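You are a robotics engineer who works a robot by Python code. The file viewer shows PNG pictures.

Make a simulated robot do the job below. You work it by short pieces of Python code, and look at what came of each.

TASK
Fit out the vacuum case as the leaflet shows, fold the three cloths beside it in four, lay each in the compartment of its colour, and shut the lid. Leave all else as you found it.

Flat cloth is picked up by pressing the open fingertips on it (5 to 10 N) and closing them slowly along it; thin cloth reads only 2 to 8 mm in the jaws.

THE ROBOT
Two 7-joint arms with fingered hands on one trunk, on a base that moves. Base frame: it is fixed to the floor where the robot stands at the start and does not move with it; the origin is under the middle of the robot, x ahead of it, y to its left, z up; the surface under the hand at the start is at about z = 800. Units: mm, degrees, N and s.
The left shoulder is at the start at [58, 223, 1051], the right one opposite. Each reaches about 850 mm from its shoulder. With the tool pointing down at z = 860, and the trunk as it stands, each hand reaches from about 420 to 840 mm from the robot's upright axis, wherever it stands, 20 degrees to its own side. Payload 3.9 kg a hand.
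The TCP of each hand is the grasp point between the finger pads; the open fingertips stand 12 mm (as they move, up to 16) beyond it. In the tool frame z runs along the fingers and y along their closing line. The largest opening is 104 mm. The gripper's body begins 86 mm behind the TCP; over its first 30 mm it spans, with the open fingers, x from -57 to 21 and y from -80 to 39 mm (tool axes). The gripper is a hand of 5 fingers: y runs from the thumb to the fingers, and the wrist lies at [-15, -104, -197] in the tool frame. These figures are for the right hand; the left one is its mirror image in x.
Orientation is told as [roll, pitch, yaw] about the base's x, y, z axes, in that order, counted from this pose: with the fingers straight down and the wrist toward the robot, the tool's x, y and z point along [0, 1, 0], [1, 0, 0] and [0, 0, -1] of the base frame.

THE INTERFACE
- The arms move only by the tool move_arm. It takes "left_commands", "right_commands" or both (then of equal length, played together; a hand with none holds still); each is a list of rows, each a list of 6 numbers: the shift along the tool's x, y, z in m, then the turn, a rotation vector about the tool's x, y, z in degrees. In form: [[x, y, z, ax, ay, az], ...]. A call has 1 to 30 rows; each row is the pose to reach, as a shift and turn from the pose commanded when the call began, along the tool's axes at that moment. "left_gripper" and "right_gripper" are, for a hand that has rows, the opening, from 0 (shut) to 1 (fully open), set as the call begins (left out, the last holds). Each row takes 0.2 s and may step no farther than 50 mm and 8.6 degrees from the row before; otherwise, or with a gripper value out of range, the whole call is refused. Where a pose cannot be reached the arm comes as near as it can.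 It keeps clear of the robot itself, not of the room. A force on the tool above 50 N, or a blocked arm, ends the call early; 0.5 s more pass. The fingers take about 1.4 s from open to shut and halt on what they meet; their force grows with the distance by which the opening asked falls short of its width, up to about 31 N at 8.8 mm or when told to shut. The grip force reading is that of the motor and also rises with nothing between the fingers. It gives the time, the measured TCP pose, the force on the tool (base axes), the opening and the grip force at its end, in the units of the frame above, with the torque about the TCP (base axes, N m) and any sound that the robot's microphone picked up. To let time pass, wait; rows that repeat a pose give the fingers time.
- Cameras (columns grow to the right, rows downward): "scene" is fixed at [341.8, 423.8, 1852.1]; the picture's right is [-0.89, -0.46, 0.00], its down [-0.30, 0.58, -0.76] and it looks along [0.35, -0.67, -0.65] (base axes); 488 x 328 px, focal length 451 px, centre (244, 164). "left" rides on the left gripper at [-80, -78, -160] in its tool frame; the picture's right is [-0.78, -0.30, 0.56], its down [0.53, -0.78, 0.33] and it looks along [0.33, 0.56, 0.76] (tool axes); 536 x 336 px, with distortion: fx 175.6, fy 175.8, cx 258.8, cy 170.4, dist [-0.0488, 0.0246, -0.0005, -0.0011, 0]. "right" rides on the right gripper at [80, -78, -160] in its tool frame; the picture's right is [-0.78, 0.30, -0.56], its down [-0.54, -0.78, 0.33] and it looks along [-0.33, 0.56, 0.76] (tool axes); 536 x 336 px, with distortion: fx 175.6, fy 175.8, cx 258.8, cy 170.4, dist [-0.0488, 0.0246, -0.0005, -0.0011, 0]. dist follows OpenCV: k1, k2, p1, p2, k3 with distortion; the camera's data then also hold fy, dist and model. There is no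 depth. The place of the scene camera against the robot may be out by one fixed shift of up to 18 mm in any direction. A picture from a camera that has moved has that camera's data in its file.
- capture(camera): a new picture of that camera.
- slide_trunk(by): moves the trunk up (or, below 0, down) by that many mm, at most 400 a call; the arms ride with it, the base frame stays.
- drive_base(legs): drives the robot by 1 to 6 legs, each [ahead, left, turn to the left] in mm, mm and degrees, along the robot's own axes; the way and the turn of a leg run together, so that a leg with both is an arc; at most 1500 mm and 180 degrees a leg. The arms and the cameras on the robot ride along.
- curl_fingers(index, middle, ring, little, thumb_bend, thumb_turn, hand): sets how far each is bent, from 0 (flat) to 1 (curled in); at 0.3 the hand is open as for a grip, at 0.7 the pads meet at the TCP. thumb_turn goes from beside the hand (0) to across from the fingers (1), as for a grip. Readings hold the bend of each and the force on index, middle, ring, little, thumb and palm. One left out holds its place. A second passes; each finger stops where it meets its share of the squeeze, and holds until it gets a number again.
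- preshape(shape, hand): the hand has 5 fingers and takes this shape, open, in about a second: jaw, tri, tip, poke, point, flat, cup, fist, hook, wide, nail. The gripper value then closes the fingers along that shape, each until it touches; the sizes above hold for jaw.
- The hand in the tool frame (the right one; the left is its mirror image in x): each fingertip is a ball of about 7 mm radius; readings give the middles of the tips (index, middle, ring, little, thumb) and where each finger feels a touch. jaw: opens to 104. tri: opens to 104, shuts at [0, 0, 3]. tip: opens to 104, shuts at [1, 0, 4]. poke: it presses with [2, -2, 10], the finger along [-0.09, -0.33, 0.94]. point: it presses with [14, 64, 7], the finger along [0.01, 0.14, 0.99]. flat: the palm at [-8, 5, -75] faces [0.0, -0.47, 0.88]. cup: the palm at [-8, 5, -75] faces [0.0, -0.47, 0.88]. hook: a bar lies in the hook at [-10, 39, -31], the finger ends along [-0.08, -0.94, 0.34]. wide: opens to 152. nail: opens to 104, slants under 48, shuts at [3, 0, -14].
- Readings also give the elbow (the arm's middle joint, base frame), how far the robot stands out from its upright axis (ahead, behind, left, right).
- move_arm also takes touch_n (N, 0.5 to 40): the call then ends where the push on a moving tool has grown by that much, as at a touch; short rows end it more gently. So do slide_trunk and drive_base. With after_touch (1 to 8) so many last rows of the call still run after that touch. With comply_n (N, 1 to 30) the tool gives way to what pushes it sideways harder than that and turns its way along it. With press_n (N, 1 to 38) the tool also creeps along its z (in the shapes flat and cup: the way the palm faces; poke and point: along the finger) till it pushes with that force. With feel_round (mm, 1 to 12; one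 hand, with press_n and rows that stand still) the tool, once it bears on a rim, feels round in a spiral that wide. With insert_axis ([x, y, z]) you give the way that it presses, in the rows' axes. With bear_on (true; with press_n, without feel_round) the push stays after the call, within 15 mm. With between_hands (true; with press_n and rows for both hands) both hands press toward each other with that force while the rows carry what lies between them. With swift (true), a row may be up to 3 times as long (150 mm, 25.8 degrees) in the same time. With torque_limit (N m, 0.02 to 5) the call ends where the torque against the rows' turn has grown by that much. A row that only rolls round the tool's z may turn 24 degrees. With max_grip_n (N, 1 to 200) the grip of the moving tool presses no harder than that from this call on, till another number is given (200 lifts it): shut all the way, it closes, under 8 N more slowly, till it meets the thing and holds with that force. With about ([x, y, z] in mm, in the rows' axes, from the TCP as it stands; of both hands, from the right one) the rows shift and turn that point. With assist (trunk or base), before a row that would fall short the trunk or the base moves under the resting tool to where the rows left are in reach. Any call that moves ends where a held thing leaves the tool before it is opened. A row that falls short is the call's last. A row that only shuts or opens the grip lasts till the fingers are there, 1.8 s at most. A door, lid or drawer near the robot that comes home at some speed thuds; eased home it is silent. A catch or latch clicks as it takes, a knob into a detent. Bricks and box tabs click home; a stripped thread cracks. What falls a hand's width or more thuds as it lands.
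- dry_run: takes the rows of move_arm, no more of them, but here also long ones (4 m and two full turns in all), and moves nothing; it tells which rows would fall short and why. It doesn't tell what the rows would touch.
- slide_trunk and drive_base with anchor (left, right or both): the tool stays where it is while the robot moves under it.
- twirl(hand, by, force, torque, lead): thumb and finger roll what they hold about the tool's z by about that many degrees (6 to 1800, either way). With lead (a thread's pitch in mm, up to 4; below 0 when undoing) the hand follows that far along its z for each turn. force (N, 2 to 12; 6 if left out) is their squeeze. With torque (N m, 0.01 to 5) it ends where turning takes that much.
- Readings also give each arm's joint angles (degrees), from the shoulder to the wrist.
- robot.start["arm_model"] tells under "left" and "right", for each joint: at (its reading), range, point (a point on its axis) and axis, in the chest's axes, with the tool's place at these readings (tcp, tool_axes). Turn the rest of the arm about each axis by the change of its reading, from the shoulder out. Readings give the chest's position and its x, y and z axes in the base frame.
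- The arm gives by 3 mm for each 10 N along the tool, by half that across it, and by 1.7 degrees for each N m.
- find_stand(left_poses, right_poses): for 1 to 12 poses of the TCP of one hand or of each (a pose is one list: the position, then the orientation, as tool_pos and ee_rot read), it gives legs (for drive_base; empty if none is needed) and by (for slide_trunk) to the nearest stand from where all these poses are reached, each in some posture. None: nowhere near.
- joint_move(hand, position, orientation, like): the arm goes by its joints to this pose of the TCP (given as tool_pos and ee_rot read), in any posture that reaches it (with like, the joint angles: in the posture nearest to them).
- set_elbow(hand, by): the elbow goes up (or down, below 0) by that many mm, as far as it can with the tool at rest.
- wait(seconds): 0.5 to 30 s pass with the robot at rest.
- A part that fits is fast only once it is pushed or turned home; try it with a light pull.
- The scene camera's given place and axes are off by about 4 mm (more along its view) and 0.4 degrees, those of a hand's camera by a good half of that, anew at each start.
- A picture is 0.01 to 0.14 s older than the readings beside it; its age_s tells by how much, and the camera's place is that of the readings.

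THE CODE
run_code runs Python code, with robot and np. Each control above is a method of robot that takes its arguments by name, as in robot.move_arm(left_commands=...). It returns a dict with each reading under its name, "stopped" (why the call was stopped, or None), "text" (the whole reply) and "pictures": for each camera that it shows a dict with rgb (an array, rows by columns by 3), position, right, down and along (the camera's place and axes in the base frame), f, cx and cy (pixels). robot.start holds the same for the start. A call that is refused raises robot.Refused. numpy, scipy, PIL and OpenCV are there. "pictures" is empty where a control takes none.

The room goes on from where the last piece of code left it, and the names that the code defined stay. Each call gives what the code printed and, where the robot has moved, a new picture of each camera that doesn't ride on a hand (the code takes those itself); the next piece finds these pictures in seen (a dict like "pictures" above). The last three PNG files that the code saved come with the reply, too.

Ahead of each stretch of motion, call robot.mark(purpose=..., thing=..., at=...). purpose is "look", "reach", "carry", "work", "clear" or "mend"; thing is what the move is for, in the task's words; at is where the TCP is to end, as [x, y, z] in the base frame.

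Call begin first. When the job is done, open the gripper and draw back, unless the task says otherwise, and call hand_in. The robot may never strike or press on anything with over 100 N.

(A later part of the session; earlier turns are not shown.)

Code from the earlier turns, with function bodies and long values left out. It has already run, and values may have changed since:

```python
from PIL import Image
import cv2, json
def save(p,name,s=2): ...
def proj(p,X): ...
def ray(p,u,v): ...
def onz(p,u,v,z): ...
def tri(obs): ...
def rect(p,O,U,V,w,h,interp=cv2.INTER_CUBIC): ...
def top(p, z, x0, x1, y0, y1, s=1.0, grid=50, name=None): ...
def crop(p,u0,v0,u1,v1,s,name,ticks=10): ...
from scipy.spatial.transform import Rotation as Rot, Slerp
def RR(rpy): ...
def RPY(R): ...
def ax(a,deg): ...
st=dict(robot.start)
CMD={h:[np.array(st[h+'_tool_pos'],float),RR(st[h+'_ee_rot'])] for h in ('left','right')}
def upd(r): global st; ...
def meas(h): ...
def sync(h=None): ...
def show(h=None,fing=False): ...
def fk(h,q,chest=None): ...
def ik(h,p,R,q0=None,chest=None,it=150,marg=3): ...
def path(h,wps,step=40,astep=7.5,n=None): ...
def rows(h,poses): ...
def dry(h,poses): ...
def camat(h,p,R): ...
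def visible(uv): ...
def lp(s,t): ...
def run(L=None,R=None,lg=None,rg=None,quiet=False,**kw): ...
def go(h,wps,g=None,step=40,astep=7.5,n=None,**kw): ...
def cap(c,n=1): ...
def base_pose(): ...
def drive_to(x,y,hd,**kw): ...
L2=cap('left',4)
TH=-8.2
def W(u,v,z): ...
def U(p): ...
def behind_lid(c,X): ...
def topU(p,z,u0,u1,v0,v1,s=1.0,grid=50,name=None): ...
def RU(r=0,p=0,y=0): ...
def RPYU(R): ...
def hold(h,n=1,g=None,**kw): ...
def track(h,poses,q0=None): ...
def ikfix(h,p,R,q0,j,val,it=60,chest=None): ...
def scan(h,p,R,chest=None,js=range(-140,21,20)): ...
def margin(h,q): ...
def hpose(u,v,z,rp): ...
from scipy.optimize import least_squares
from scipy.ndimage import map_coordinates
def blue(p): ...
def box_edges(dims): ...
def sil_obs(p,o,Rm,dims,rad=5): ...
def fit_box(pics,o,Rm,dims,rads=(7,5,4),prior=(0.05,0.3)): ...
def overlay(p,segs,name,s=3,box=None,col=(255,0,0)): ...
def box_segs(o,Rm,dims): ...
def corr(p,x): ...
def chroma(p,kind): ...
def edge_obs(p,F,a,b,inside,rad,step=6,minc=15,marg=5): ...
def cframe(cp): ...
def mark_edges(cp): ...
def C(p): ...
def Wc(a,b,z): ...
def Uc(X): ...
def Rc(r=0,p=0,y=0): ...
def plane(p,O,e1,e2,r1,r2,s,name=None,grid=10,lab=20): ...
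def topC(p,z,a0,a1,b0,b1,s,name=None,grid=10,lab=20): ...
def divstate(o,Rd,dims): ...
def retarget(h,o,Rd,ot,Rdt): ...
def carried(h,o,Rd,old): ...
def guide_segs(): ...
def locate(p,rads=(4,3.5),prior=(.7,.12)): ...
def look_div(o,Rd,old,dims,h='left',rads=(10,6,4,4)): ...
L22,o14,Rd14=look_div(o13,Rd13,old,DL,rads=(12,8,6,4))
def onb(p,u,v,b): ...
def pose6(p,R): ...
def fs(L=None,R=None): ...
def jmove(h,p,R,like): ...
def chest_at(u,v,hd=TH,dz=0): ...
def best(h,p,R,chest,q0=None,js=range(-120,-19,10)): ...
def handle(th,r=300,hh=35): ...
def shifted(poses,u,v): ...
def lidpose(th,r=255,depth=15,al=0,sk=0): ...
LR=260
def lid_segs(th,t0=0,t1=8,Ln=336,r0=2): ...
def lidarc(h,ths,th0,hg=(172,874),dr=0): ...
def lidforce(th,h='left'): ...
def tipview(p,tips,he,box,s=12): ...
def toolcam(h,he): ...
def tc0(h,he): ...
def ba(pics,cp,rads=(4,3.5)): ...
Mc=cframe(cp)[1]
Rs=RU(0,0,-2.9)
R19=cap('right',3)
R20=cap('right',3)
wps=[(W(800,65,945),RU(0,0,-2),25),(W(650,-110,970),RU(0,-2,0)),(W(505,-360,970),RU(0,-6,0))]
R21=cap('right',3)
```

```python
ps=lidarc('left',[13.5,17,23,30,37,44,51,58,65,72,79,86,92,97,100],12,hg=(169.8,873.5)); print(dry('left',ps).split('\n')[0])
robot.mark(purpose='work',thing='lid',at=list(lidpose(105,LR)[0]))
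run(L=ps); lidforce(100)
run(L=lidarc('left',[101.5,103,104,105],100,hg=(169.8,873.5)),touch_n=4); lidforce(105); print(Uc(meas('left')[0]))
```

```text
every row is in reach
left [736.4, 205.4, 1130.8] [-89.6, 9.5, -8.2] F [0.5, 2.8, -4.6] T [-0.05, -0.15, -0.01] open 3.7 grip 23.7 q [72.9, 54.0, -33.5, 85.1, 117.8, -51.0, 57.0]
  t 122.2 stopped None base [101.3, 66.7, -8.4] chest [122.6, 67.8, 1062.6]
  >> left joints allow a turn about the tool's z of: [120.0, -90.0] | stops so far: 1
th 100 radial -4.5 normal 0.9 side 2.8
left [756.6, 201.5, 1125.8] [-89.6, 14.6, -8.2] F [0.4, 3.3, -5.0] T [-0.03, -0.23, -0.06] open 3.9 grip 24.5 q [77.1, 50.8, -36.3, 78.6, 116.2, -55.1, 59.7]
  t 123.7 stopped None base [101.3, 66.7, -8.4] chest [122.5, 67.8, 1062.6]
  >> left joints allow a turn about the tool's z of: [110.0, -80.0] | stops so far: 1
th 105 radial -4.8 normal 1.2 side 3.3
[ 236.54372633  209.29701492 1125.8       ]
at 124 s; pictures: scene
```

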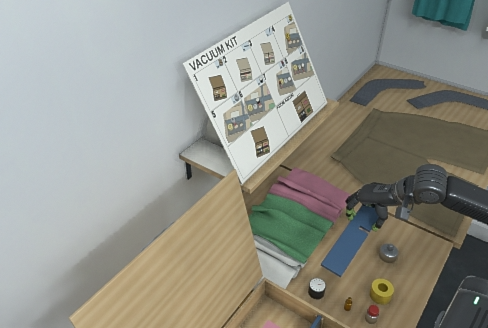

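```python
p0,R0l=CMD['left']
tg=(W(600,330,1110),RU(-35,5,-10))
robot.mark(purpose='clear',thing='lid',at=list(tg[0]))
wps=[(p0-R0l[:,2]*50,R0l,25),(W(655,385,1120),RU(-70,12,-3)),tg]
ps=[(p0,R0l)]*3+path('left',wps); print(dry('left',ps).split('\n')[0])
run(L=ps,lg=0.36)
L26=locate(cap('left',4),rads=(6,4),prior=(1.5,.25))
overlay(C(L26),lid_segs(105)+guide_segs(),'a.png',s=2)
i1=topC(L22,820,-170,10,-10,225,5,lab=10); i2=topC(L2,820,-170,10,-10,225,5,lab=10)
Image.fromarray(i1).save('b.png'); Image.fromarray(i2).save('c.png')
```

```text
every row is in reach
left [639.3, 243.4, 1112.5] [-34.6, 4.5, -18.3] F [-0.3, 0.1, -0.7] T [-0.02, 0.01, 0.02] open 39.0 grip 0.0 q [95.9, 56.9, -42.2, 91.9, 100.5, -90.9, 41.6]
  t 127.8 stopped None base [101.3, 66.7, -8.4] chest [120.1, 66.6, 1062.8]
  >> left joints allow a turn about the tool's z of: [100.0, -110.0] | stops so far: 1
locate left 150 [ 1.5  -0.27  2.06  0.17  0.1  -0.07]
at 128 s; pictures: scene, a.png, b.png, c.png
```

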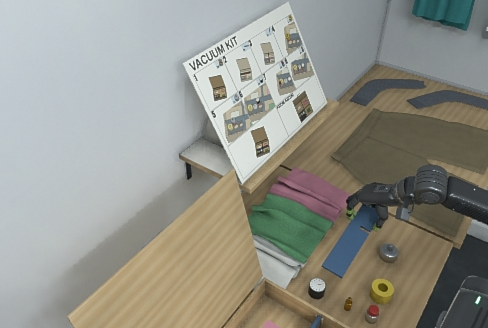

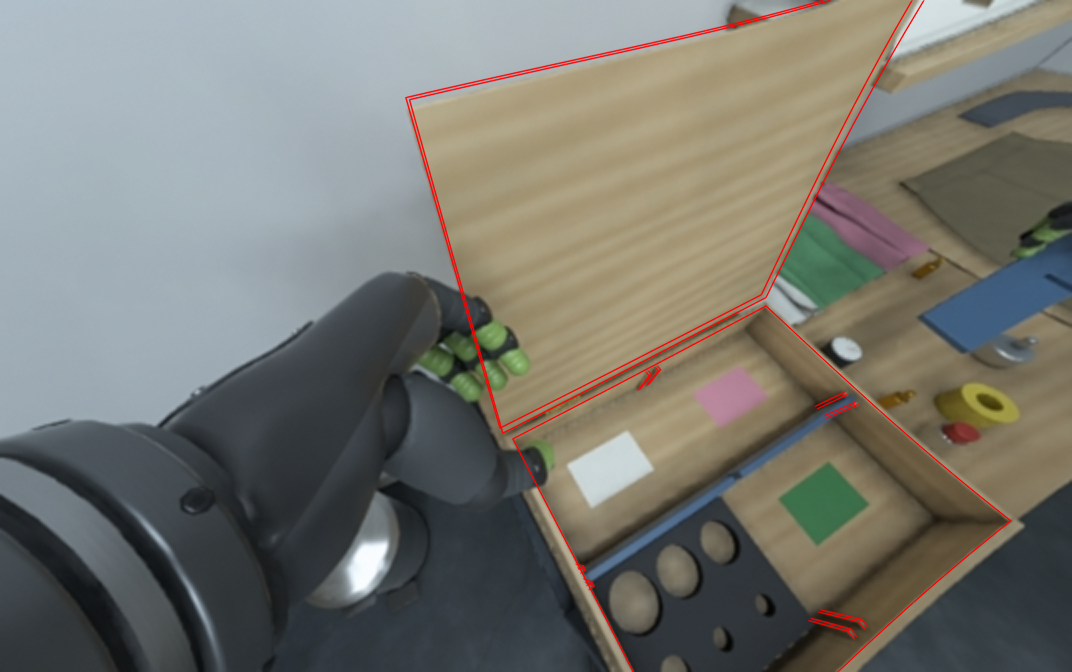

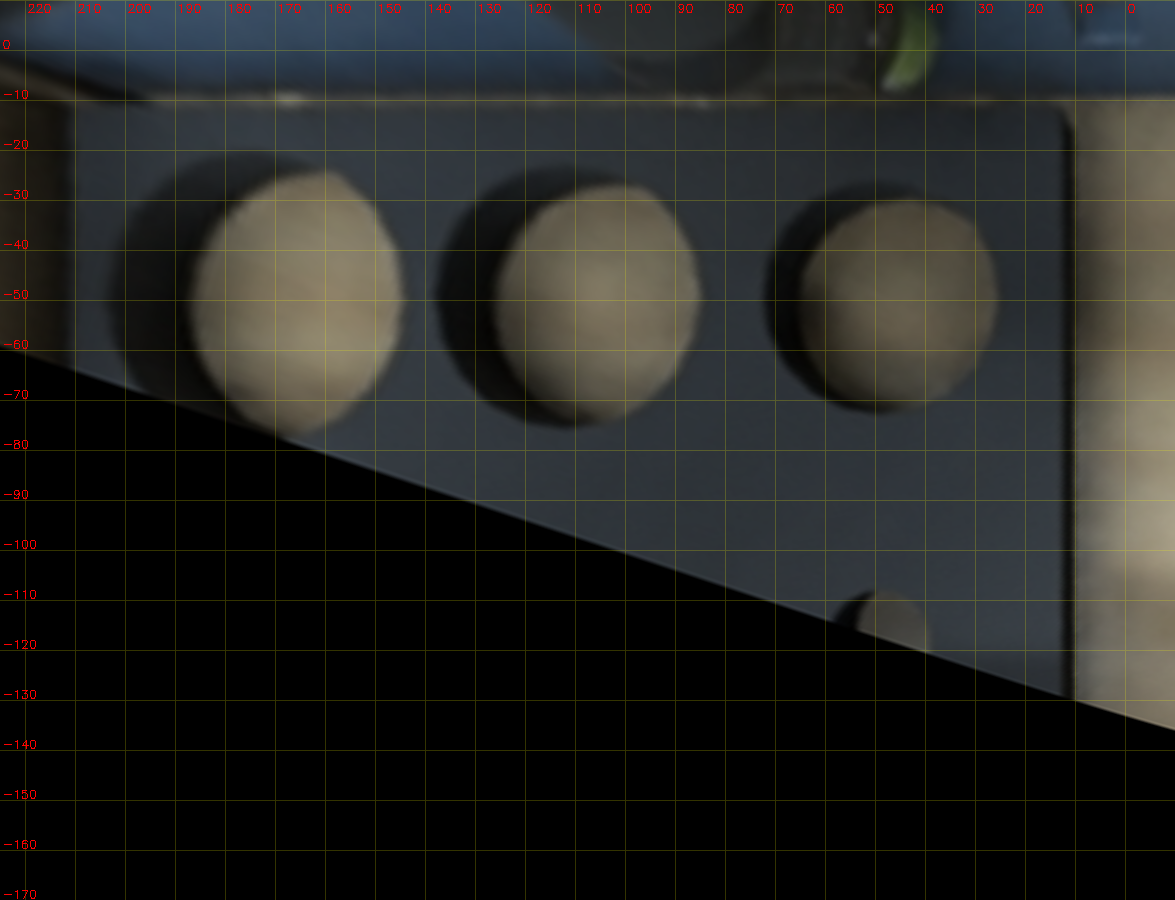

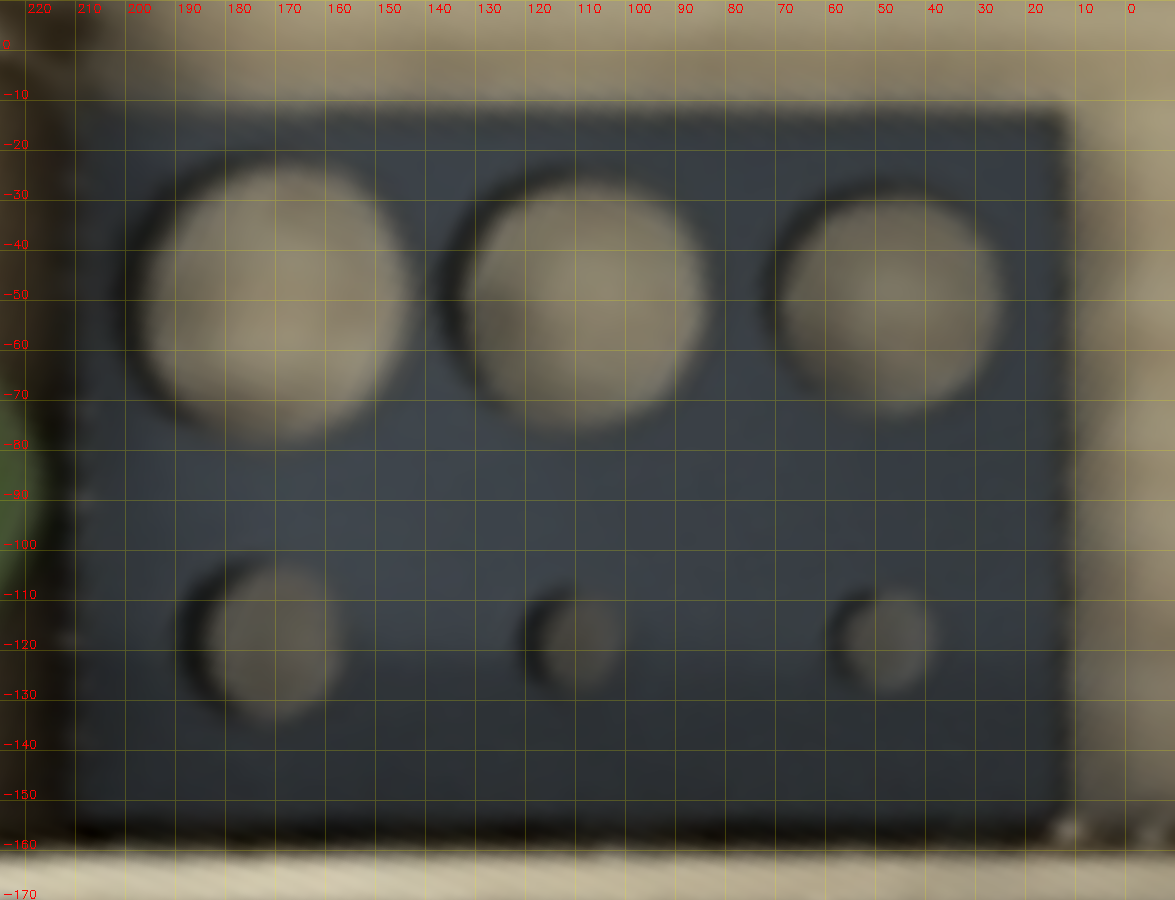

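```python
PK=dict(yellow=(-49.5,174),grey=(-49.5,111.5),gauge=(-49.5,49),jar=(-118,173),b1=(-118,111),b2=(-118,49))
JS=range(-120,-19,20)
for u,v,hd in((-110,20,0),(-110,70,0),(-80,60,0),(-110,0,10)):
    ch=chest_at(u,v,TH+hd); print(u,v,hd)
    o={k:best('right',Wc(*PK[k],840),Rc(0,0,y),ch,js=JS)[0] for k,y in(('yellow',45),('grey',45),('grey',90),('gauge',-45),('gauge',0),('jar',45),('b1',80),('b2',60))}
    print('  place',o,best('right',Wc(*PK['gauge'],840),Rc(0,0,-40),ch,js=JS)[0])
    print('  pick',[best('right',W(a,b,835),RU(0,0,y),ch,js=JS)[0] for a,b,y in((590,-510,-20),(430,-430,0),(392,-298,0),(385,-225,0))])
    print('  ins',best('left',Wc(-30,0,850),Rc(0,0,-90),ch,js=JS),'ho',best('right',W(470,v-30,1020),RU(0,-80,0),ch,js=JS),best('left',W(480,v+30,1030),RU(0,10,0),ch,js=JS))
```

```text
-110 20 0
  place {'yellow': 7, 'grey': 15, 'gauge': 20, 'jar': 11, 'b1': 24, 'b2': 35} 6
  pick [33, 48, 26, 21]
  ins (45, array([ 92.,  30., -80.,  74., 110., -70., -51.])) ho (29, array([ 71.,  26., -80., 115., -50., -83.,  85.])) (34, array([ 127.,   14., -100.,   72.,   94.,  -81.,   57.]))
-110 70 0
  place {'yellow': 17, 'grey': 25, 'gauge': 29, 'jar': 20, 'b1': 32, 'b2': 43} 15
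  pick [-999, 56, 30, 23]
  ins (47, array([ 92.,  24., -80.,  72., 108., -68., -46.])) ho (29, array([ 71.,  26., -80., 115., -50., -83.,  85.])) (34, array([ 127.,   14., -100.,   72.,   94.,  -81.,   57.]))
-80 60 0
  place {'yellow': 17, 'grey': 26, 'gauge': 28, 'jar': 18, 'b1': 32, 'b2': 37} 13
  pick [37, 48, 23, 17]
  ins (49, array([ 91.,  29., -80.,  82., 106., -66., -42.])) ho (24, array([ 69.,  26., -80., 120., -52., -86.,  81.])) (34, array([ 129.,   17., -100.,   80.,   94.,  -81.,   63.]))
-110 0 10
  place {'yellow': 18, 'grey': 29, 'gauge': 30, 'jar': 20, 'b1': 34, 'b2': 42} 13
  pick [53, 39, 18, 13]
  ins (38, array([ 93.,  15., -80.,  60., 112., -74., -59.])) ho (21, array([ 71.,  38., -80., 123., -50., -90.,  84.])) (22, array([ 126.,   -1., -100.,   58.,   98.,  -78.,   49.]))
at 128 s; pictures: none, as the robot has not moved
```

```python
DS=(317,55,8)
pr,Rr,pl,Rl=hpose(470,-5,1025,(0,-80,0))
Rd=Rr@ax([0,1,0],-1.2); Rl=Rd@ax([1,0,0],90)
if Rl[:,2]@Rr[:,1]>0: Rl=Rd@ax([1,0,0],-90)
pl=pr+Rr@[0,-2,9]+Rd@[60,14,0]
robot.mark(purpose='carry',thing='short divider',at=list(pr))
b=W(-95,55,0); drive_to(b[0],b[1],TH)
PR=path('right',[(W(400,-230,1010),RU(0,-35,0)),(pr,Rr)],step=28,astep=4.5)
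PL=path('left',[(pl-Rl[:,2]*60,Rl)],n=len(PR))
print(len(PR),dry('right',PR).split('\n')[0],dry('left',PL).split('\n')[0])
run(L=PL,R=PR,lg=0.36)
R22=cap('right',3); L27=cap('left',3)
p,Rm=meas('right'); o1,Rd1=fit_box([C(R22),C(L27)],p+Rm@[19,-2,9],Rm@ax([0,1,0],-1.2),DS)
overlay(C(R22),box_segs(o1,Rd1,DS),'a.png',s=2); overlay(C(L27),box_segs(o1,Rd1,DS),'b.png',s=2)
print(Rm.T@(o1-p)); pl_,Rl_=meas('left'); print('in left',Rl_.T@(o1-pl_),(Rl_.T@Rd1).round(3))
```

```text
left [451.4, 247.0, 1114.4] [-34.6, 4.4, -18.1] F [0.5, 0.8, -0.3] T [0.0, -0.01, 0.01] open 39.0 grip 0.1 q [95.9, 57.0, -42.1, 91.9, 100.6, -90.9, 41.6]
right [261.2, -428.2, 969.6] [0.0, -5.8, -8.1] F [0.6, 0.4, -1.8] T [0.01, -0.01, 0.0] open 44.6 grip 22.1 q [99.9, 101.0, -70.7, 121.2, 84.7, -67.2, 22.7]
  t 129.8 stopped None base [-80.3, 68.8, -7.8] chest [-67.0, 65.8, 1063.7]
17 every row is in reach every row is in reach
left [495.6, -17.3, 1091.1] [-0.1, 10.2, -9.5] F [0.2, 0.0, 0.0] T [0.0, 0.03, -0.03] open 39.0 grip 0.1 q [118.7, 6.1, -73.0, 61.6, 76.0, -99.9, 52.0]
right [466.3, -69.9, 1025.3] [0.2, -80.3, -8.4] F [0.1, 0.0, -0.7] T [-0.01, 0.02, 0.0] open 44.6 grip 22.1 q [81.3, 31.8, -91.1, 121.7, -45.8, -90.7, 90.7]
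  t 134.3 stopped None base [-80.3, 68.8, -7.8] chest [-62.9, 68.4, 1062.7]
  >> left joints allow a turn about the tool's z of: [80.0, -50.0] | right joints allow a turn about the tool's z of: [120.0, -130.0] | stops so far: 1
fit [ 0.74 -1.03 -2.12 -0.19 -3.23  0.31] n [85, 61] med res 0.3
[18.08862111 -3.94003756 10.22361129]
in left [-38.28797445   1.60529249  72.32021105] [[ 0.998 -0.004 -0.055]
 [ 0.055 -0.012  0.998]
 [-0.004 -1.    -0.012]]
at 134 s; pictures: scene, a.png, b.png
```

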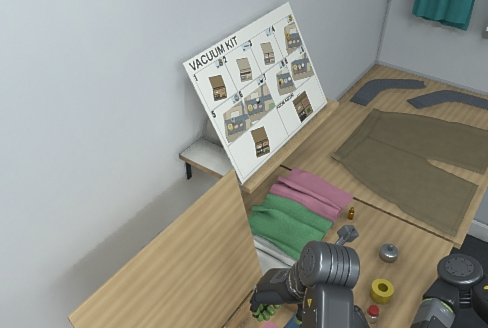

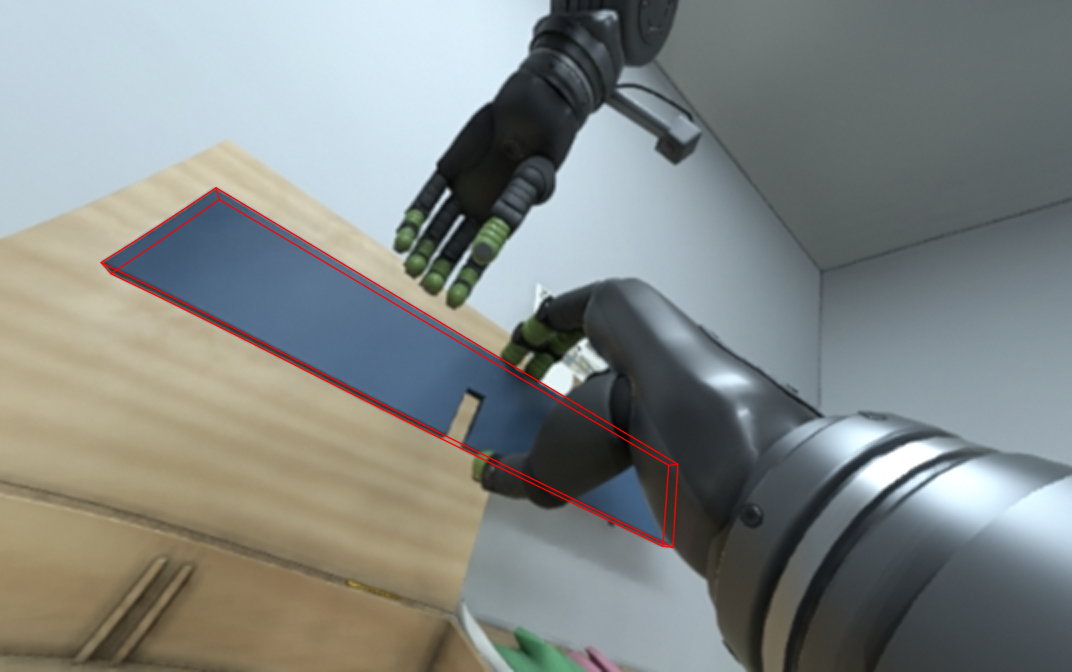

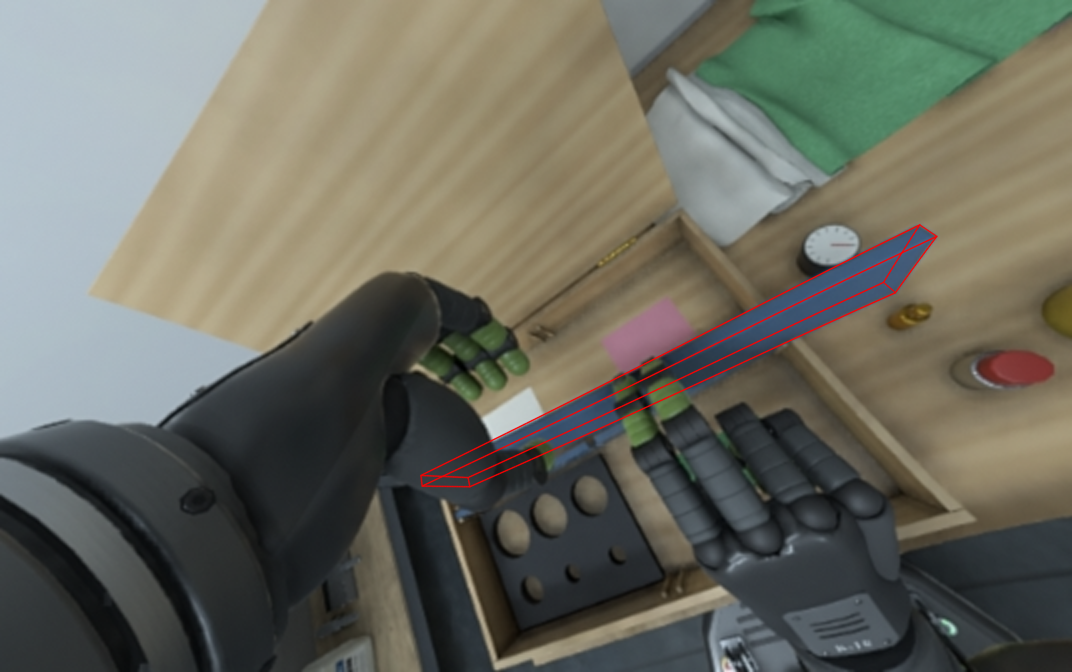

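```python
pl_,Rl_=CMD['left']
tg=(pl_+Rl_@[0,3.7,60],Rl_@ax([0,0,1],5))
robot.mark(purpose='reach',thing='short divider',at=list(tg[0]))
go('left',[tg],step=16,g=0.28,quiet=True)
hold('left',1,g=0.0,max_grip_n=200); show('left',True)
old=meas('left')
pr,Rr=CMD['right']
robot.mark(purpose='clear',thing='short divider',at=list(pr-Rr[:,2]*30))
run(R=[(pr,Rr)]*3+[(pr-Rr[:,2]*d,Rr) for d in(12,30)],rg=0.72); show('left',True)
PR=path('right',[(W(415,-90,1045),RU(0,-65,0)),(W(400,-290,1010),RU(8,-15,25))],step=35,astep=6)
hov=(Wc(38,0,950),Rc(0,0,-90-4))
PL=[tuple(CMD['left'])]*4+path('left',[(W(490,75,1025),RU(0,5,-35)),hov],astep=7)
print(len(PR),len(PL),dry('right',PR).split('\n')[0],dry('left',PL).split('\n')[0])
```

```text
>> left joints allow a turn about the tool's z of: [90.0, -70.0] | stops so far: 1
left [489.1, -15.1, 1032.8] [-1.0, 9.8, -14.6] F [0.6, 0.2, 1.5] T [0.01, 0.0, 0.01] open 1.5 grip 31.2 q [111.4, 11.2, -73.1, 73.3, 73.9, -95.4, 53.6]
  t 137.0 stopped None base [-80.3, 68.8, -7.8] chest [-62.9, 68.4, 1062.7]
  >> left joints allow a turn about the tool's z of: [90.0, -70.0] | stops so far: 1
left [489.1, -15.1, 1032.8] [-1.0, 9.8, -14.6] F [0.6, 0.2, 1.5] T [0.01, 0.0, 0.01] open 1.5 grip 31.2 q [111.4, 11.2, -73.1, 73.3, 73.9, -95.4, 53.6]
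   tips [[-5.7, 7.0, 5.1], [11.2, 7.3, 4.1], [26.4, 4.2, 0.7], [42.1, 4.9, -11.6], [0.0, -13.1, 3.3]] ff [4.3, 0.7, 2.1, 0.0, 7.2, 0.0] bend [0.68, 0.7, 0.7, 0.71, 0.67, 1.0]
  t 137.0 stopped None base [-80.3, 68.8, -7.8] chest [-62.9, 68.4, 1062.7]
right [437.4, -68.2, 1030.5] [0.4, -80.1, -8.5] F [0.6, 0.3, -0.3] T [0.01, 0.02, -0.05] open 76.1 grip 0.0 q [80.1, 32.0, -90.7, 127.5, -46.7, -94.3, 86.4]
  t 139.4 stopped None base [-80.3, 68.8, -7.8] chest [-63.0, 68.4, 1062.7]
  >> right joints allow a turn about the tool's z of: [110.0, -140.0] | stops so far: 1
left [489.5, -16.2, 1030.4] [-1.0, 9.8, -14.6] F [0.5, 0.2, 0.4] T [0.06, 0.03, 0.0] open 0.0 grip 30.8 q [111.4, 11.2, -73.2, 73.2, 73.9, -95.4, 53.5]
   tips [[-5.9, 9.0, 5.4], [10.3, 4.4, 2.7], [26.7, 1.4, -0.2], [41.8, 0.7, -13.0], [-1.7, -9.7, 3.2]] ff [19.2, 7.1, 3.8, 0.0, 29.9, 0.0] bend [0.66, 0.71, 0.71, 0.72, 0.68, 1.0]
  t 139.4 stopped None base [-80.3, 68.8, -7.8] chest [-63.0, 68.4, 1062.7]
13 18 right hand would fall short: row 4, 5, 6, 7 (row 4: joint 4 at its end (1 is at the shoulder); short by 11.0 mm and 3.0 degrees; another posture of the arm reaches the last pose; with assist the robot looks for a place from which the rows are in reach) every row is in reach
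at 139 s; pictures: scene
```

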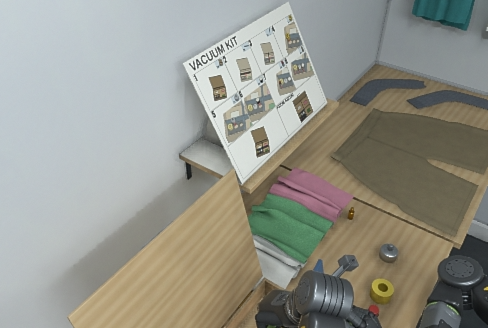

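```python
PR=path('right',[(W(440,-120,1040),RU(0,-68,5)),(W(470,-220,1020),RU(0,-30,18)),(W(450,-280,975),RU(0,0,40))],step=35,astep=7)
hov=(Wc(38,0,950),Rc(0,0,-90-7.5))
PL=[tuple(CMD['left'])]*3+path('left',[(W(500,95,1025),RU(0,6,-25)),hov],astep=7)
print(len(PR),len(PL),dry('right',PR).split('\n')[0],dry('left',PL).split('\n')[0])
robot.mark(purpose='carry',thing='short divider',at=list(hov[0]))
run(L=PL,R=PR)
L28=locate(cap('left',4),rads=(6,4),prior=(1,.15)); R23=locate(cap('right',4),rads=(6,4),prior=(1,.15))
pl_,Rl_=meas('left'); Rd=Rl_@ax([0,0,1],-9)@np.array([[1,0,0],[0,0,1],[0,-1,0.]]); o=pl_+Rl_@[-38,5,12]
o2,Rd2=fit_box([C(L28),C(R23)],o,Rd,DS,rads=(14,10,7,5,4),prior=(.02,.05)); divstate(o2,Rd2,DS)
overlay(C(L28),box_segs(o2,Rd2,DS),'a.png'); overlay(C(R23),box_segs(o2,Rd2,DS),'b.png',s=2)
```

```text
16 17 every row is in reach every row is in reach
left [532.1, 19.8, 946.2] [0.0, -0.4, -105.6] F [0.5, -0.9, -0.1] T [-0.02, -0.04, -0.01] open 0.0 grip 30.9 q [96.8, 10.8, -59.5, 45.0, 100.6, -92.4, -61.4]
right [407.1, -340.9, 975.2] [0.2, -0.3, 31.8] F [1.2, 0.1, -0.5] T [-0.01, -0.02, -0.01] open 76.1 grip 0.0 q [113.6, 67.6, -88.3, 91.2, 105.9, -69.0, -15.8]
  t 143.2 stopped None base [-80.3, 68.8, -7.8] chest [-64.5, 65.2, 1062.6]
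  >> left joints allow a turn about the tool's z of: [10.0, -190.0] | right joints allow a turn about the tool's z of: [190.0, -80.0] | stops so far: 1
locate left 74 [-1.58  0.2   0.31  0.12 -0.03  0.02]
locate right 132 [ 1.42  2.39 -1.93 -0.12  0.03  0.09]
fit [0.1  2.26 0.66 1.16 1.14 6.16] n [60, 0] med res 0.08
centre [  1.    0.3 934.9] bottom ends [array([161.4,   7.7, 924.4]), array([-153.5,   -6.2,  890.7])] lean(up axis) [-0.106 -0.017  0.994]
at 143 s; pictures: scene, a.png, b.png
```

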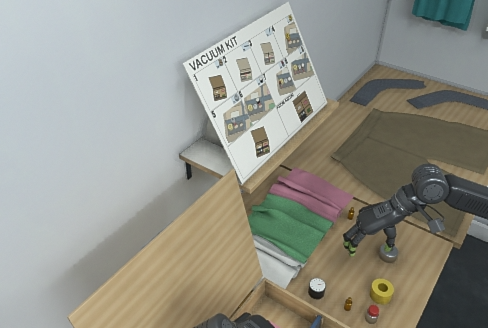

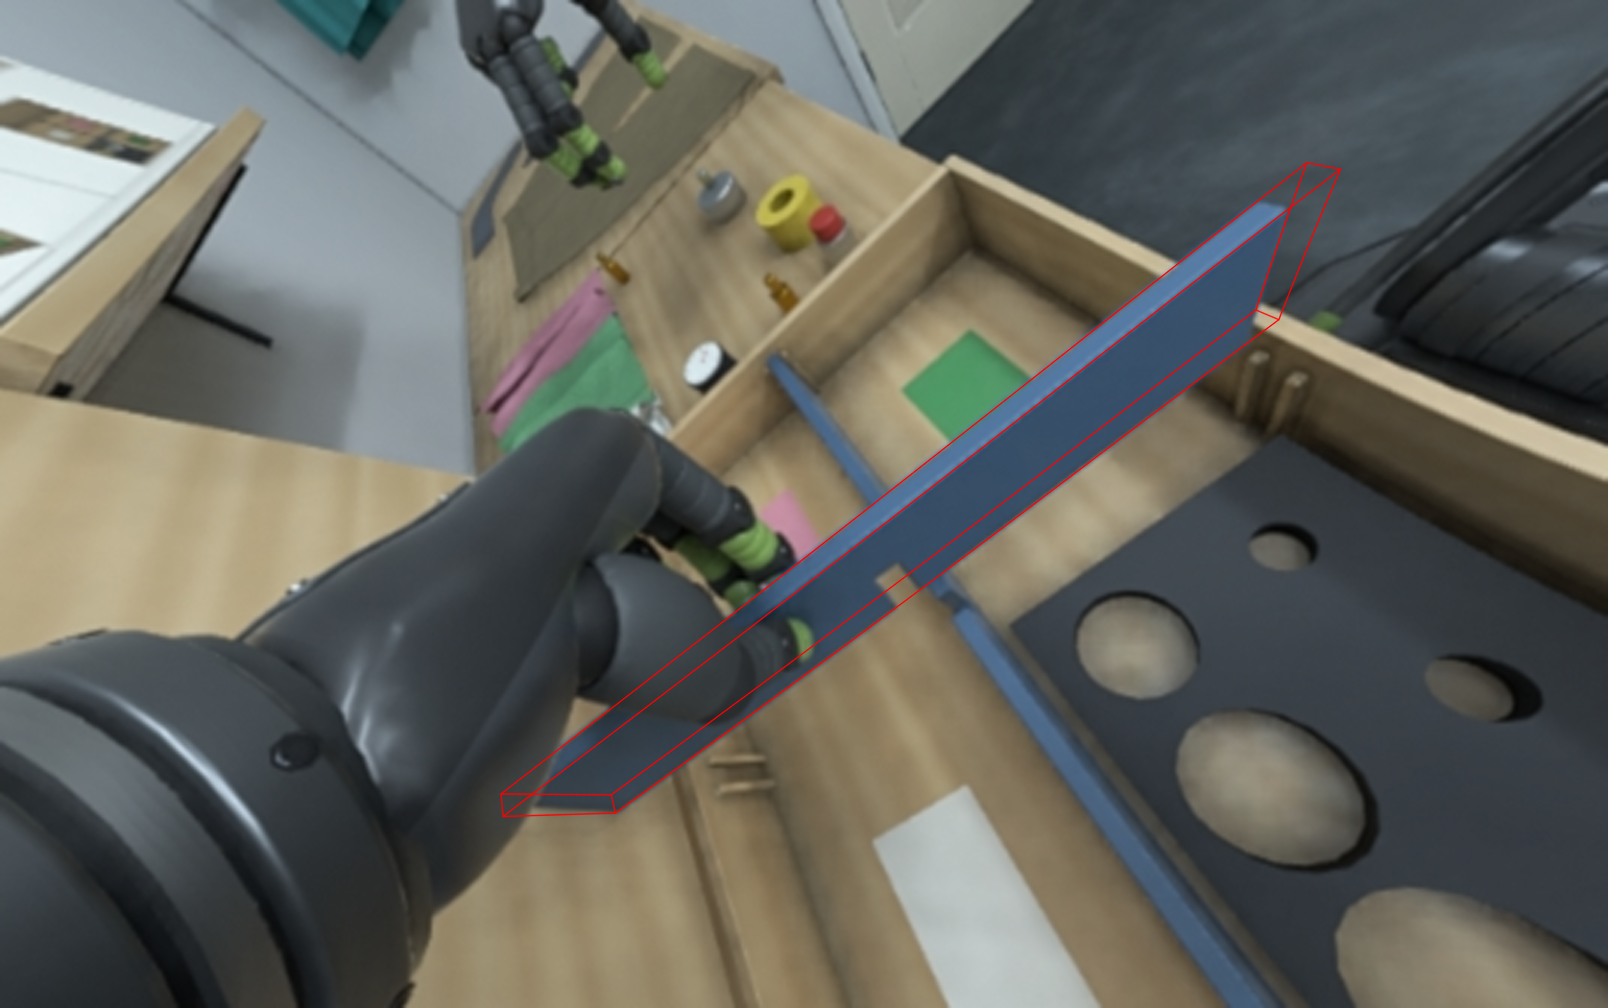

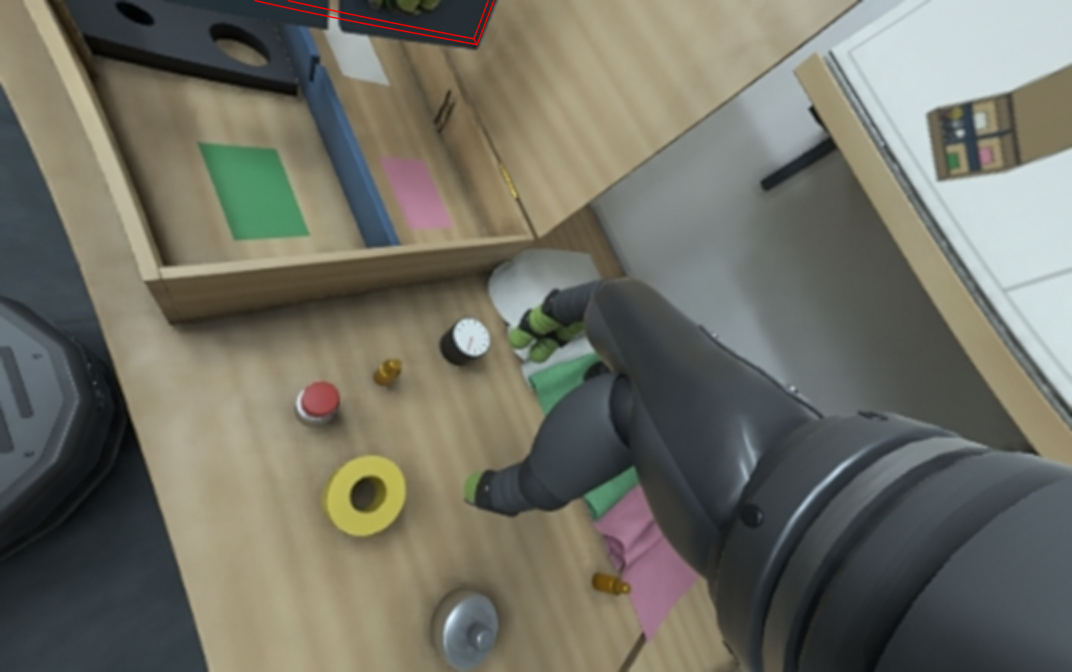

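```python
def fit_box2(pics,o,Rm,dims,pts=(),rads=(7,5,4),prior=(0.02,0.05),wp=3):
    o0,R0_=o.copy(),Rm.copy()
    for it,rad in enumerate((0,)+tuple(rads) if pts else rads):
        obs=[sil_obs(p,o,Rm,dims,rad) if rad else [] for p in pics]
        G=[(p,np.array([x[1] for x in ob]),np.array([x[2] for x in ob]),np.array([x[3] for x in ob])) for p,ob in zip(pics,obs) if ob]
        def f(x):
            o2=o0+x[:3]; R2=R0_@Rot.from_rotvec(np.radians(x[3:])).as_matrix()
            return np.concatenate([((proj(p,o2+X@R2.T)-uv)*n).sum(1) for p,X,uv,n in G]+[x[:3]*prior[0],x[3:]*prior[1]]+[(proj(p,o2+R2@np.array(X,float))-uv)*wp*.3 for p,X,uv in pts])
        x0=np.r_[o-o0,np.degrees(Rot.from_matrix(R0_.T@Rm).as_rotvec())]
        s=least_squares(f,x0,loss='soft_l1',f_scale=0.5); o=o0+s.x[:3]; Rm=R0_@Rot.from_rotvec(np.radians(s.x[3:])).as_matrix()
    print('fit',s.x.round(2),'n',[len(b) for b in obs],'med',np.median(np.abs(s.fun)).round(2),'pts',(s.fun[len(s.fun)-2*len(pts):]/wp/.3).round(1))
    return o,Rm
print((Mc.T@Rd2).round(2))
cl,cr=C(L28),C(R23); px=lambda u,v,s:np.array([(u+.5)/s-.5,(v+.5)/s-.5])
pts=[(cl,(-158.5,27.5,4),px(1262,203,3)),(cl,(-158.5,27.5,-4),px(1282,210,3)),(cl,(-158.5,-27.5,-4),px(1254,333,3)),(cl,(158.5,-27.5,-4),px(615,811,3)),
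     (cr,(158.5,-27.5,4),px(478,47,2)),(cr,(-5.5,-27.5,4),px(327,26,2))]
o2,Rd2=fit_box2([cl],o2,Rd2,DS,pts); divstate(o2,Rd2,DS)
overlay(cl,box_segs(o2,Rd2,DS),'a.png',s=4,box=(150,40,460,300))
```

```text
[[ 0.99 -0.11  0.05]
 [ 0.04 -0.02 -1.  ]
 [ 0.11  0.99 -0.01]]
fit [ 2.55 -4.38 -7.68  2.29  0.88  1.59] n [69] med 0.11 pts [-0.8 -0.9  2.1 -1.1 -2.2  2.7  0.1  1.  -0.2  0.5  1.   1.3]
centre [  4.1  -3.7 927.2] bottom ends [array([164.5,   7.2, 921.3]), array([-149. ,  -11.3,  878.7])] lean(up axis) [-0.131 -0.058  0.99 ]
at 143 s; pictures: a.png
```

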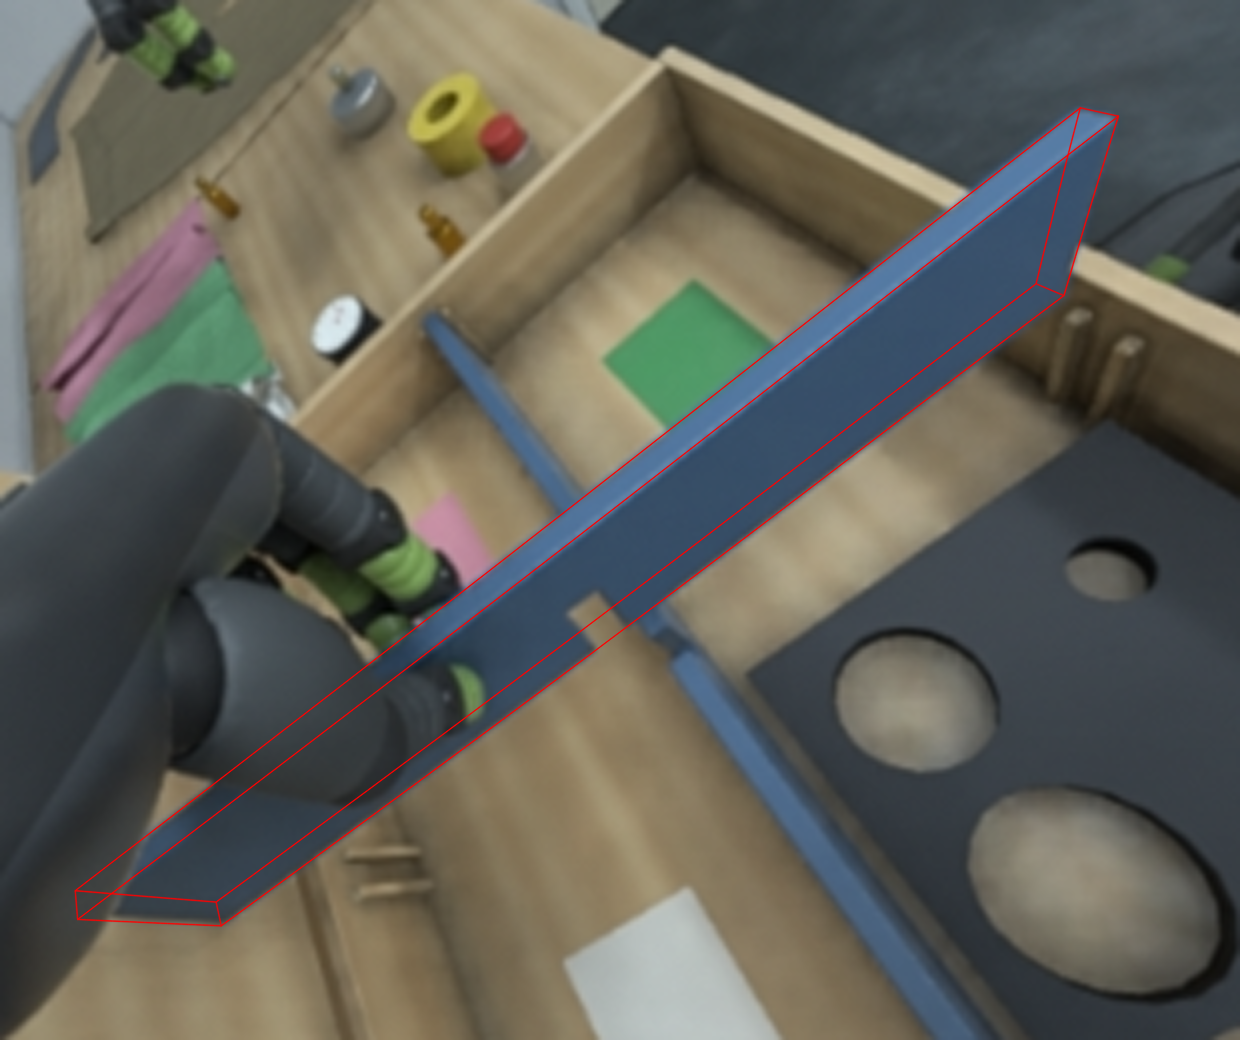

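```python
LHAND=np.array([(0,208),(80,204),(155,156),(195,131),(218,132),(252,158),(269,180),(267,197),(276,208),(275,224),(240,245),(195,243),(183,266),(148,302),(138,336),(0,336)],np.float32)
def sil_obs(p,o,Rm,dims,rad=5):
    rgb=p['rgb'].astype(float); c=Rm.T@(p['position']-o); out=[]; Hh,Ww=rgb.shape[:2]
    for a,b,n1,n2 in box_edges(dims):
        if ((c-a)@n1>0)==((c-a)@n2>0): continue
        Ln=np.linalg.norm(b-a); t=(b-a)/Ln
        for s in np.arange(3,Ln-2.9,3.0 if Ln<100 else 5.0):
            X=a+t*s; uv=proj(p,o+Rm@X)
            if abs(X[0])<9 or np.isnan(uv).any() or not(rad<uv[0]<Ww-1-rad and rad<uv[1]<Hh-1-rad): continue
            if p['cam']=='left' and cv2.pointPolygonTest(LHAND,(float(uv[0]),float(uv[1])),True)>-2: continue
            d=proj(p,o+Rm@(X+t))-uv; d/=np.linalg.norm(d); n=np.array([-d[1],d[0]])
            if (proj(p,o+Rm@(X+(n1+n2)*.5))-uv)@n<0: n=-n
            ss=np.arange(-rad,rad+.01,.25); q=uv+ss[:,None]*n
            col=np.stack([map_coordinates(rgb[...,k],[q[:,1],q[:,0]],order=1) for k in range(3)],-1)
            bl=(col[:,2]-col[:,0])/(col[:,2]+col[:,0]+8)
            if bl.max()<0.17 or bl[-1]>0.135 or col[-1].mean()<40: continue
            k=np.where(bl>max(0.15,bl.max()*.6))[0][-1]; k0=max(0,k-7); k1=min(len(ss)-1,k+8)
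            dd=col[k1]-col[k0]
            if np.linalg.norm(dd)<22: continue
            w=(col-col[k0])@dd/(dd@dd); kk=k0+np.argmax(w[k0:k1+1]>.5); f=(.5-w[kk-1])/(w[kk]-w[kk-1]+1e-9)
            out.append((p,X,uv+n*(ss[kk-1]+.25*f),n))
    return out
for wp in(1,):
    oa,Ra=fit_box2([cl],o2,Rd2,DS,(),rads=(5,4,4)); divstate(oa,Ra,DS)
    o2,Rd2=fit_box2([cl],oa,Ra,DS,pts[4:],rads=(4,4)); divstate(o2,Rd2,DS)
RdS=Mc@np.array([[1,0,0],[0,0,-1],[0,1,0.]]); print(np.linalg.det(RdS))
old=meas('left')
tg=retarget('left',o2,Rd2,Wc(0,0,884+27.5),RdS)
robot.mark(purpose='carry',thing='short divider',at=list(tg[0]))
print(dry('left',[tg,(tg[0]-[0,0,76],tg[1])]).split('\n')[0])
go('left',[tg],step=6,astep=2)
def look_div(o,Rd,old,dims,rads=(10,6,4,4)):
    p=locate(cap('left',4),prior=(1,.15))
    o,Rd=fit_box2([C(p)],*carried('left',o,Rd,old),dims,rads=rads); divstate(o,Rd,dims)
    return p,o,Rd
L29,o3,Rd3=look_div(o2,Rd2,old,DS)
overlay(C(L29),box_segs(o3,Rd3,DS)+guide_segs(),'a.png',s=4,box=(150,40,460,300))
```

```text
fit [ 5.89  0.87  3.56 -0.98 -0.87 -1.46] n [81] med 0.13 pts []
centre [  9.9  -2.  930.8] bottom ends [array([170.2,   6.1, 920.6]), array([-144.6,   -7.9,  886.3])] lean(up axis) [-0.107 -0.04   0.993]
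fit [-5.49 -0.66 -2.53  1.08  0.83  1.57] n [82] med 0.11 pts [ 0.1 -0.   1.2  0.7]
centre [  4.5  -3.4 928.2] bottom ends [array([164.9,   7.4, 922.6]), array([-148.6,  -10.9,  879.4])] lean(up axis) [-0.133 -0.06   0.989]
0.9999999999999999
every row is in reach
left [529.0, 23.8, 925.8] [-7.3, -4.3, -108.7] F [0.1, -0.2, 0.1] T [-0.01, -0.01, 0.02] open 0.0 grip 31.5 q [97.4, 4.5, -58.4, 27.6, 103.3, -99.1, -71.0]
  t 145.3 stopped None base [-80.3, 68.8, -7.8] chest [-64.4, 65.2, 1062.6]
  >> left joints allow a turn about the tool's z of: [0.0, -180.0] | stops so far: 1
locate left 59 [-1.54 -0.51  0.01  0.25 -0.1  -0.05]
fit [ 2.72 -0.48 -3.3  -1.44 -2.75 -1.65] n [70] med 0.08 pts []
centre [  1.5   1.4 909.5] bottom ends [array([158.9,  -6.3, 877.3]), array([-157.6,    8.4,  886.8])] lean(up axis) [0.031 0.015 0.999]
at 145 s; pictures: scene, a.png
```

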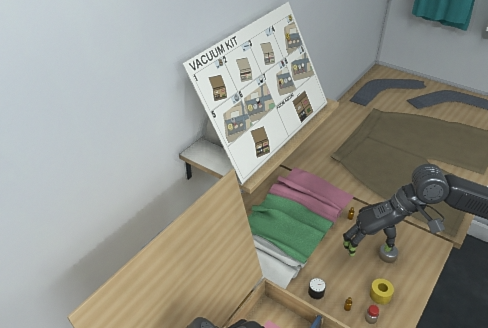

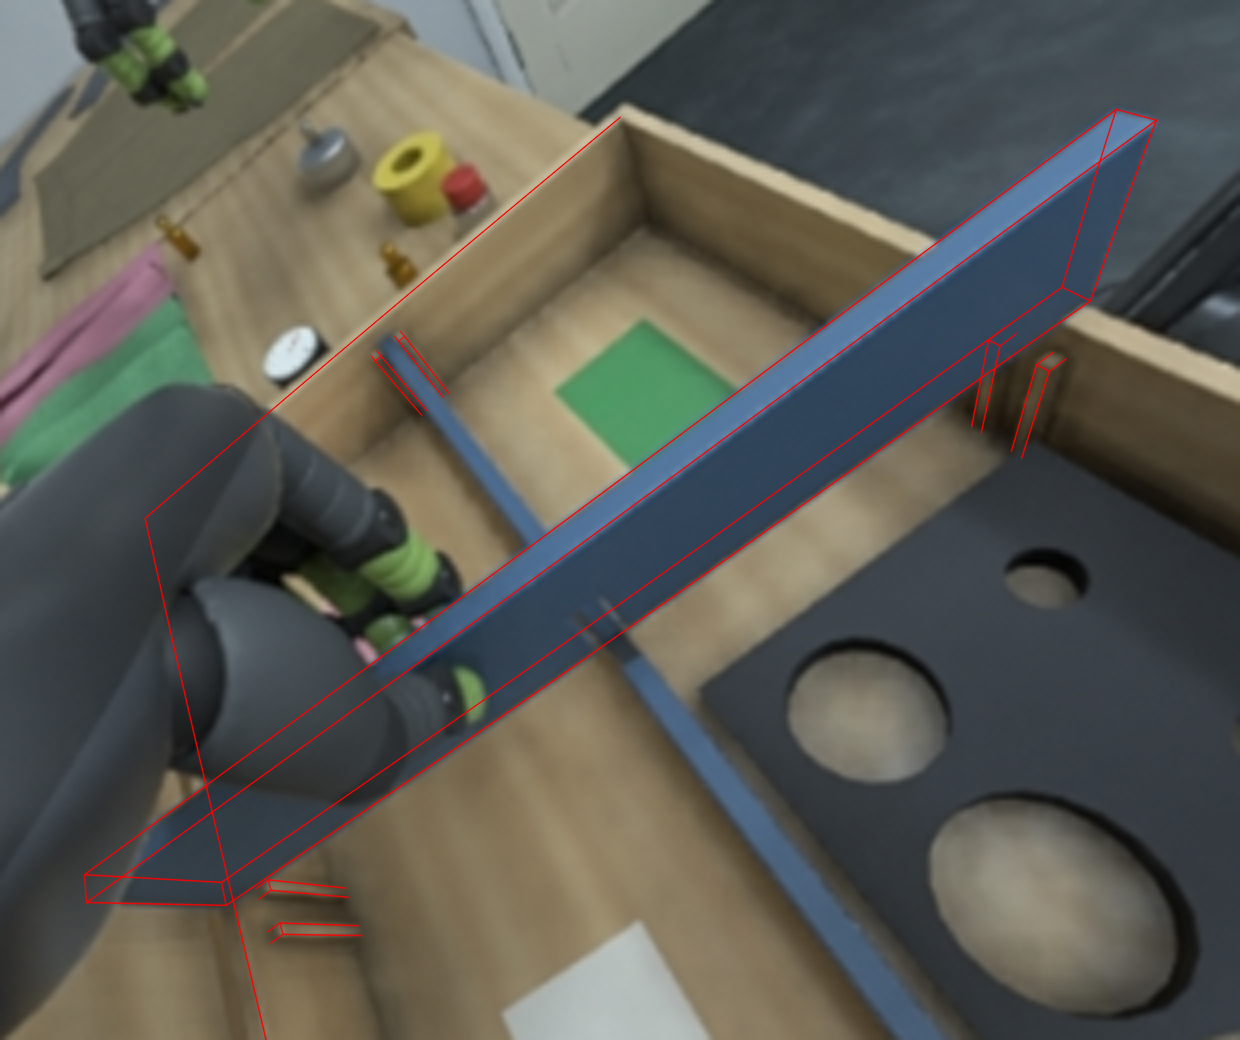

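```python
R24=locate(cap('right',4),rads=(6,4),prior=(1.5,.15))
o3b,Rd3b=fit_box2([C(L29),C(R24)],o3,Rd3,DS,rads=(6,4,4)); divstate(o3b,Rd3b,DS)
overlay(C(R24),box_segs(o3b,Rd3b,DS)+guide_segs(),'a.png',s=6,box=(0,0,270,110))
```

```text
locate right 118 [ 1.91  2.92 -1.98 -0.08 -0.02  0.13]
fit [ 1.5   0.43  1.21 -0.29 -0.04 -0.07] n [71, 11] med 0.1 pts []
centre [  2.9   2.1 910.7] bottom ends [array([160.3,  -5.9, 878.3]), array([-156.2,    9. ,  888.2])] lean(up axis) [0.032 0.02  0.999]
at 145 s; pictures: a.png
```

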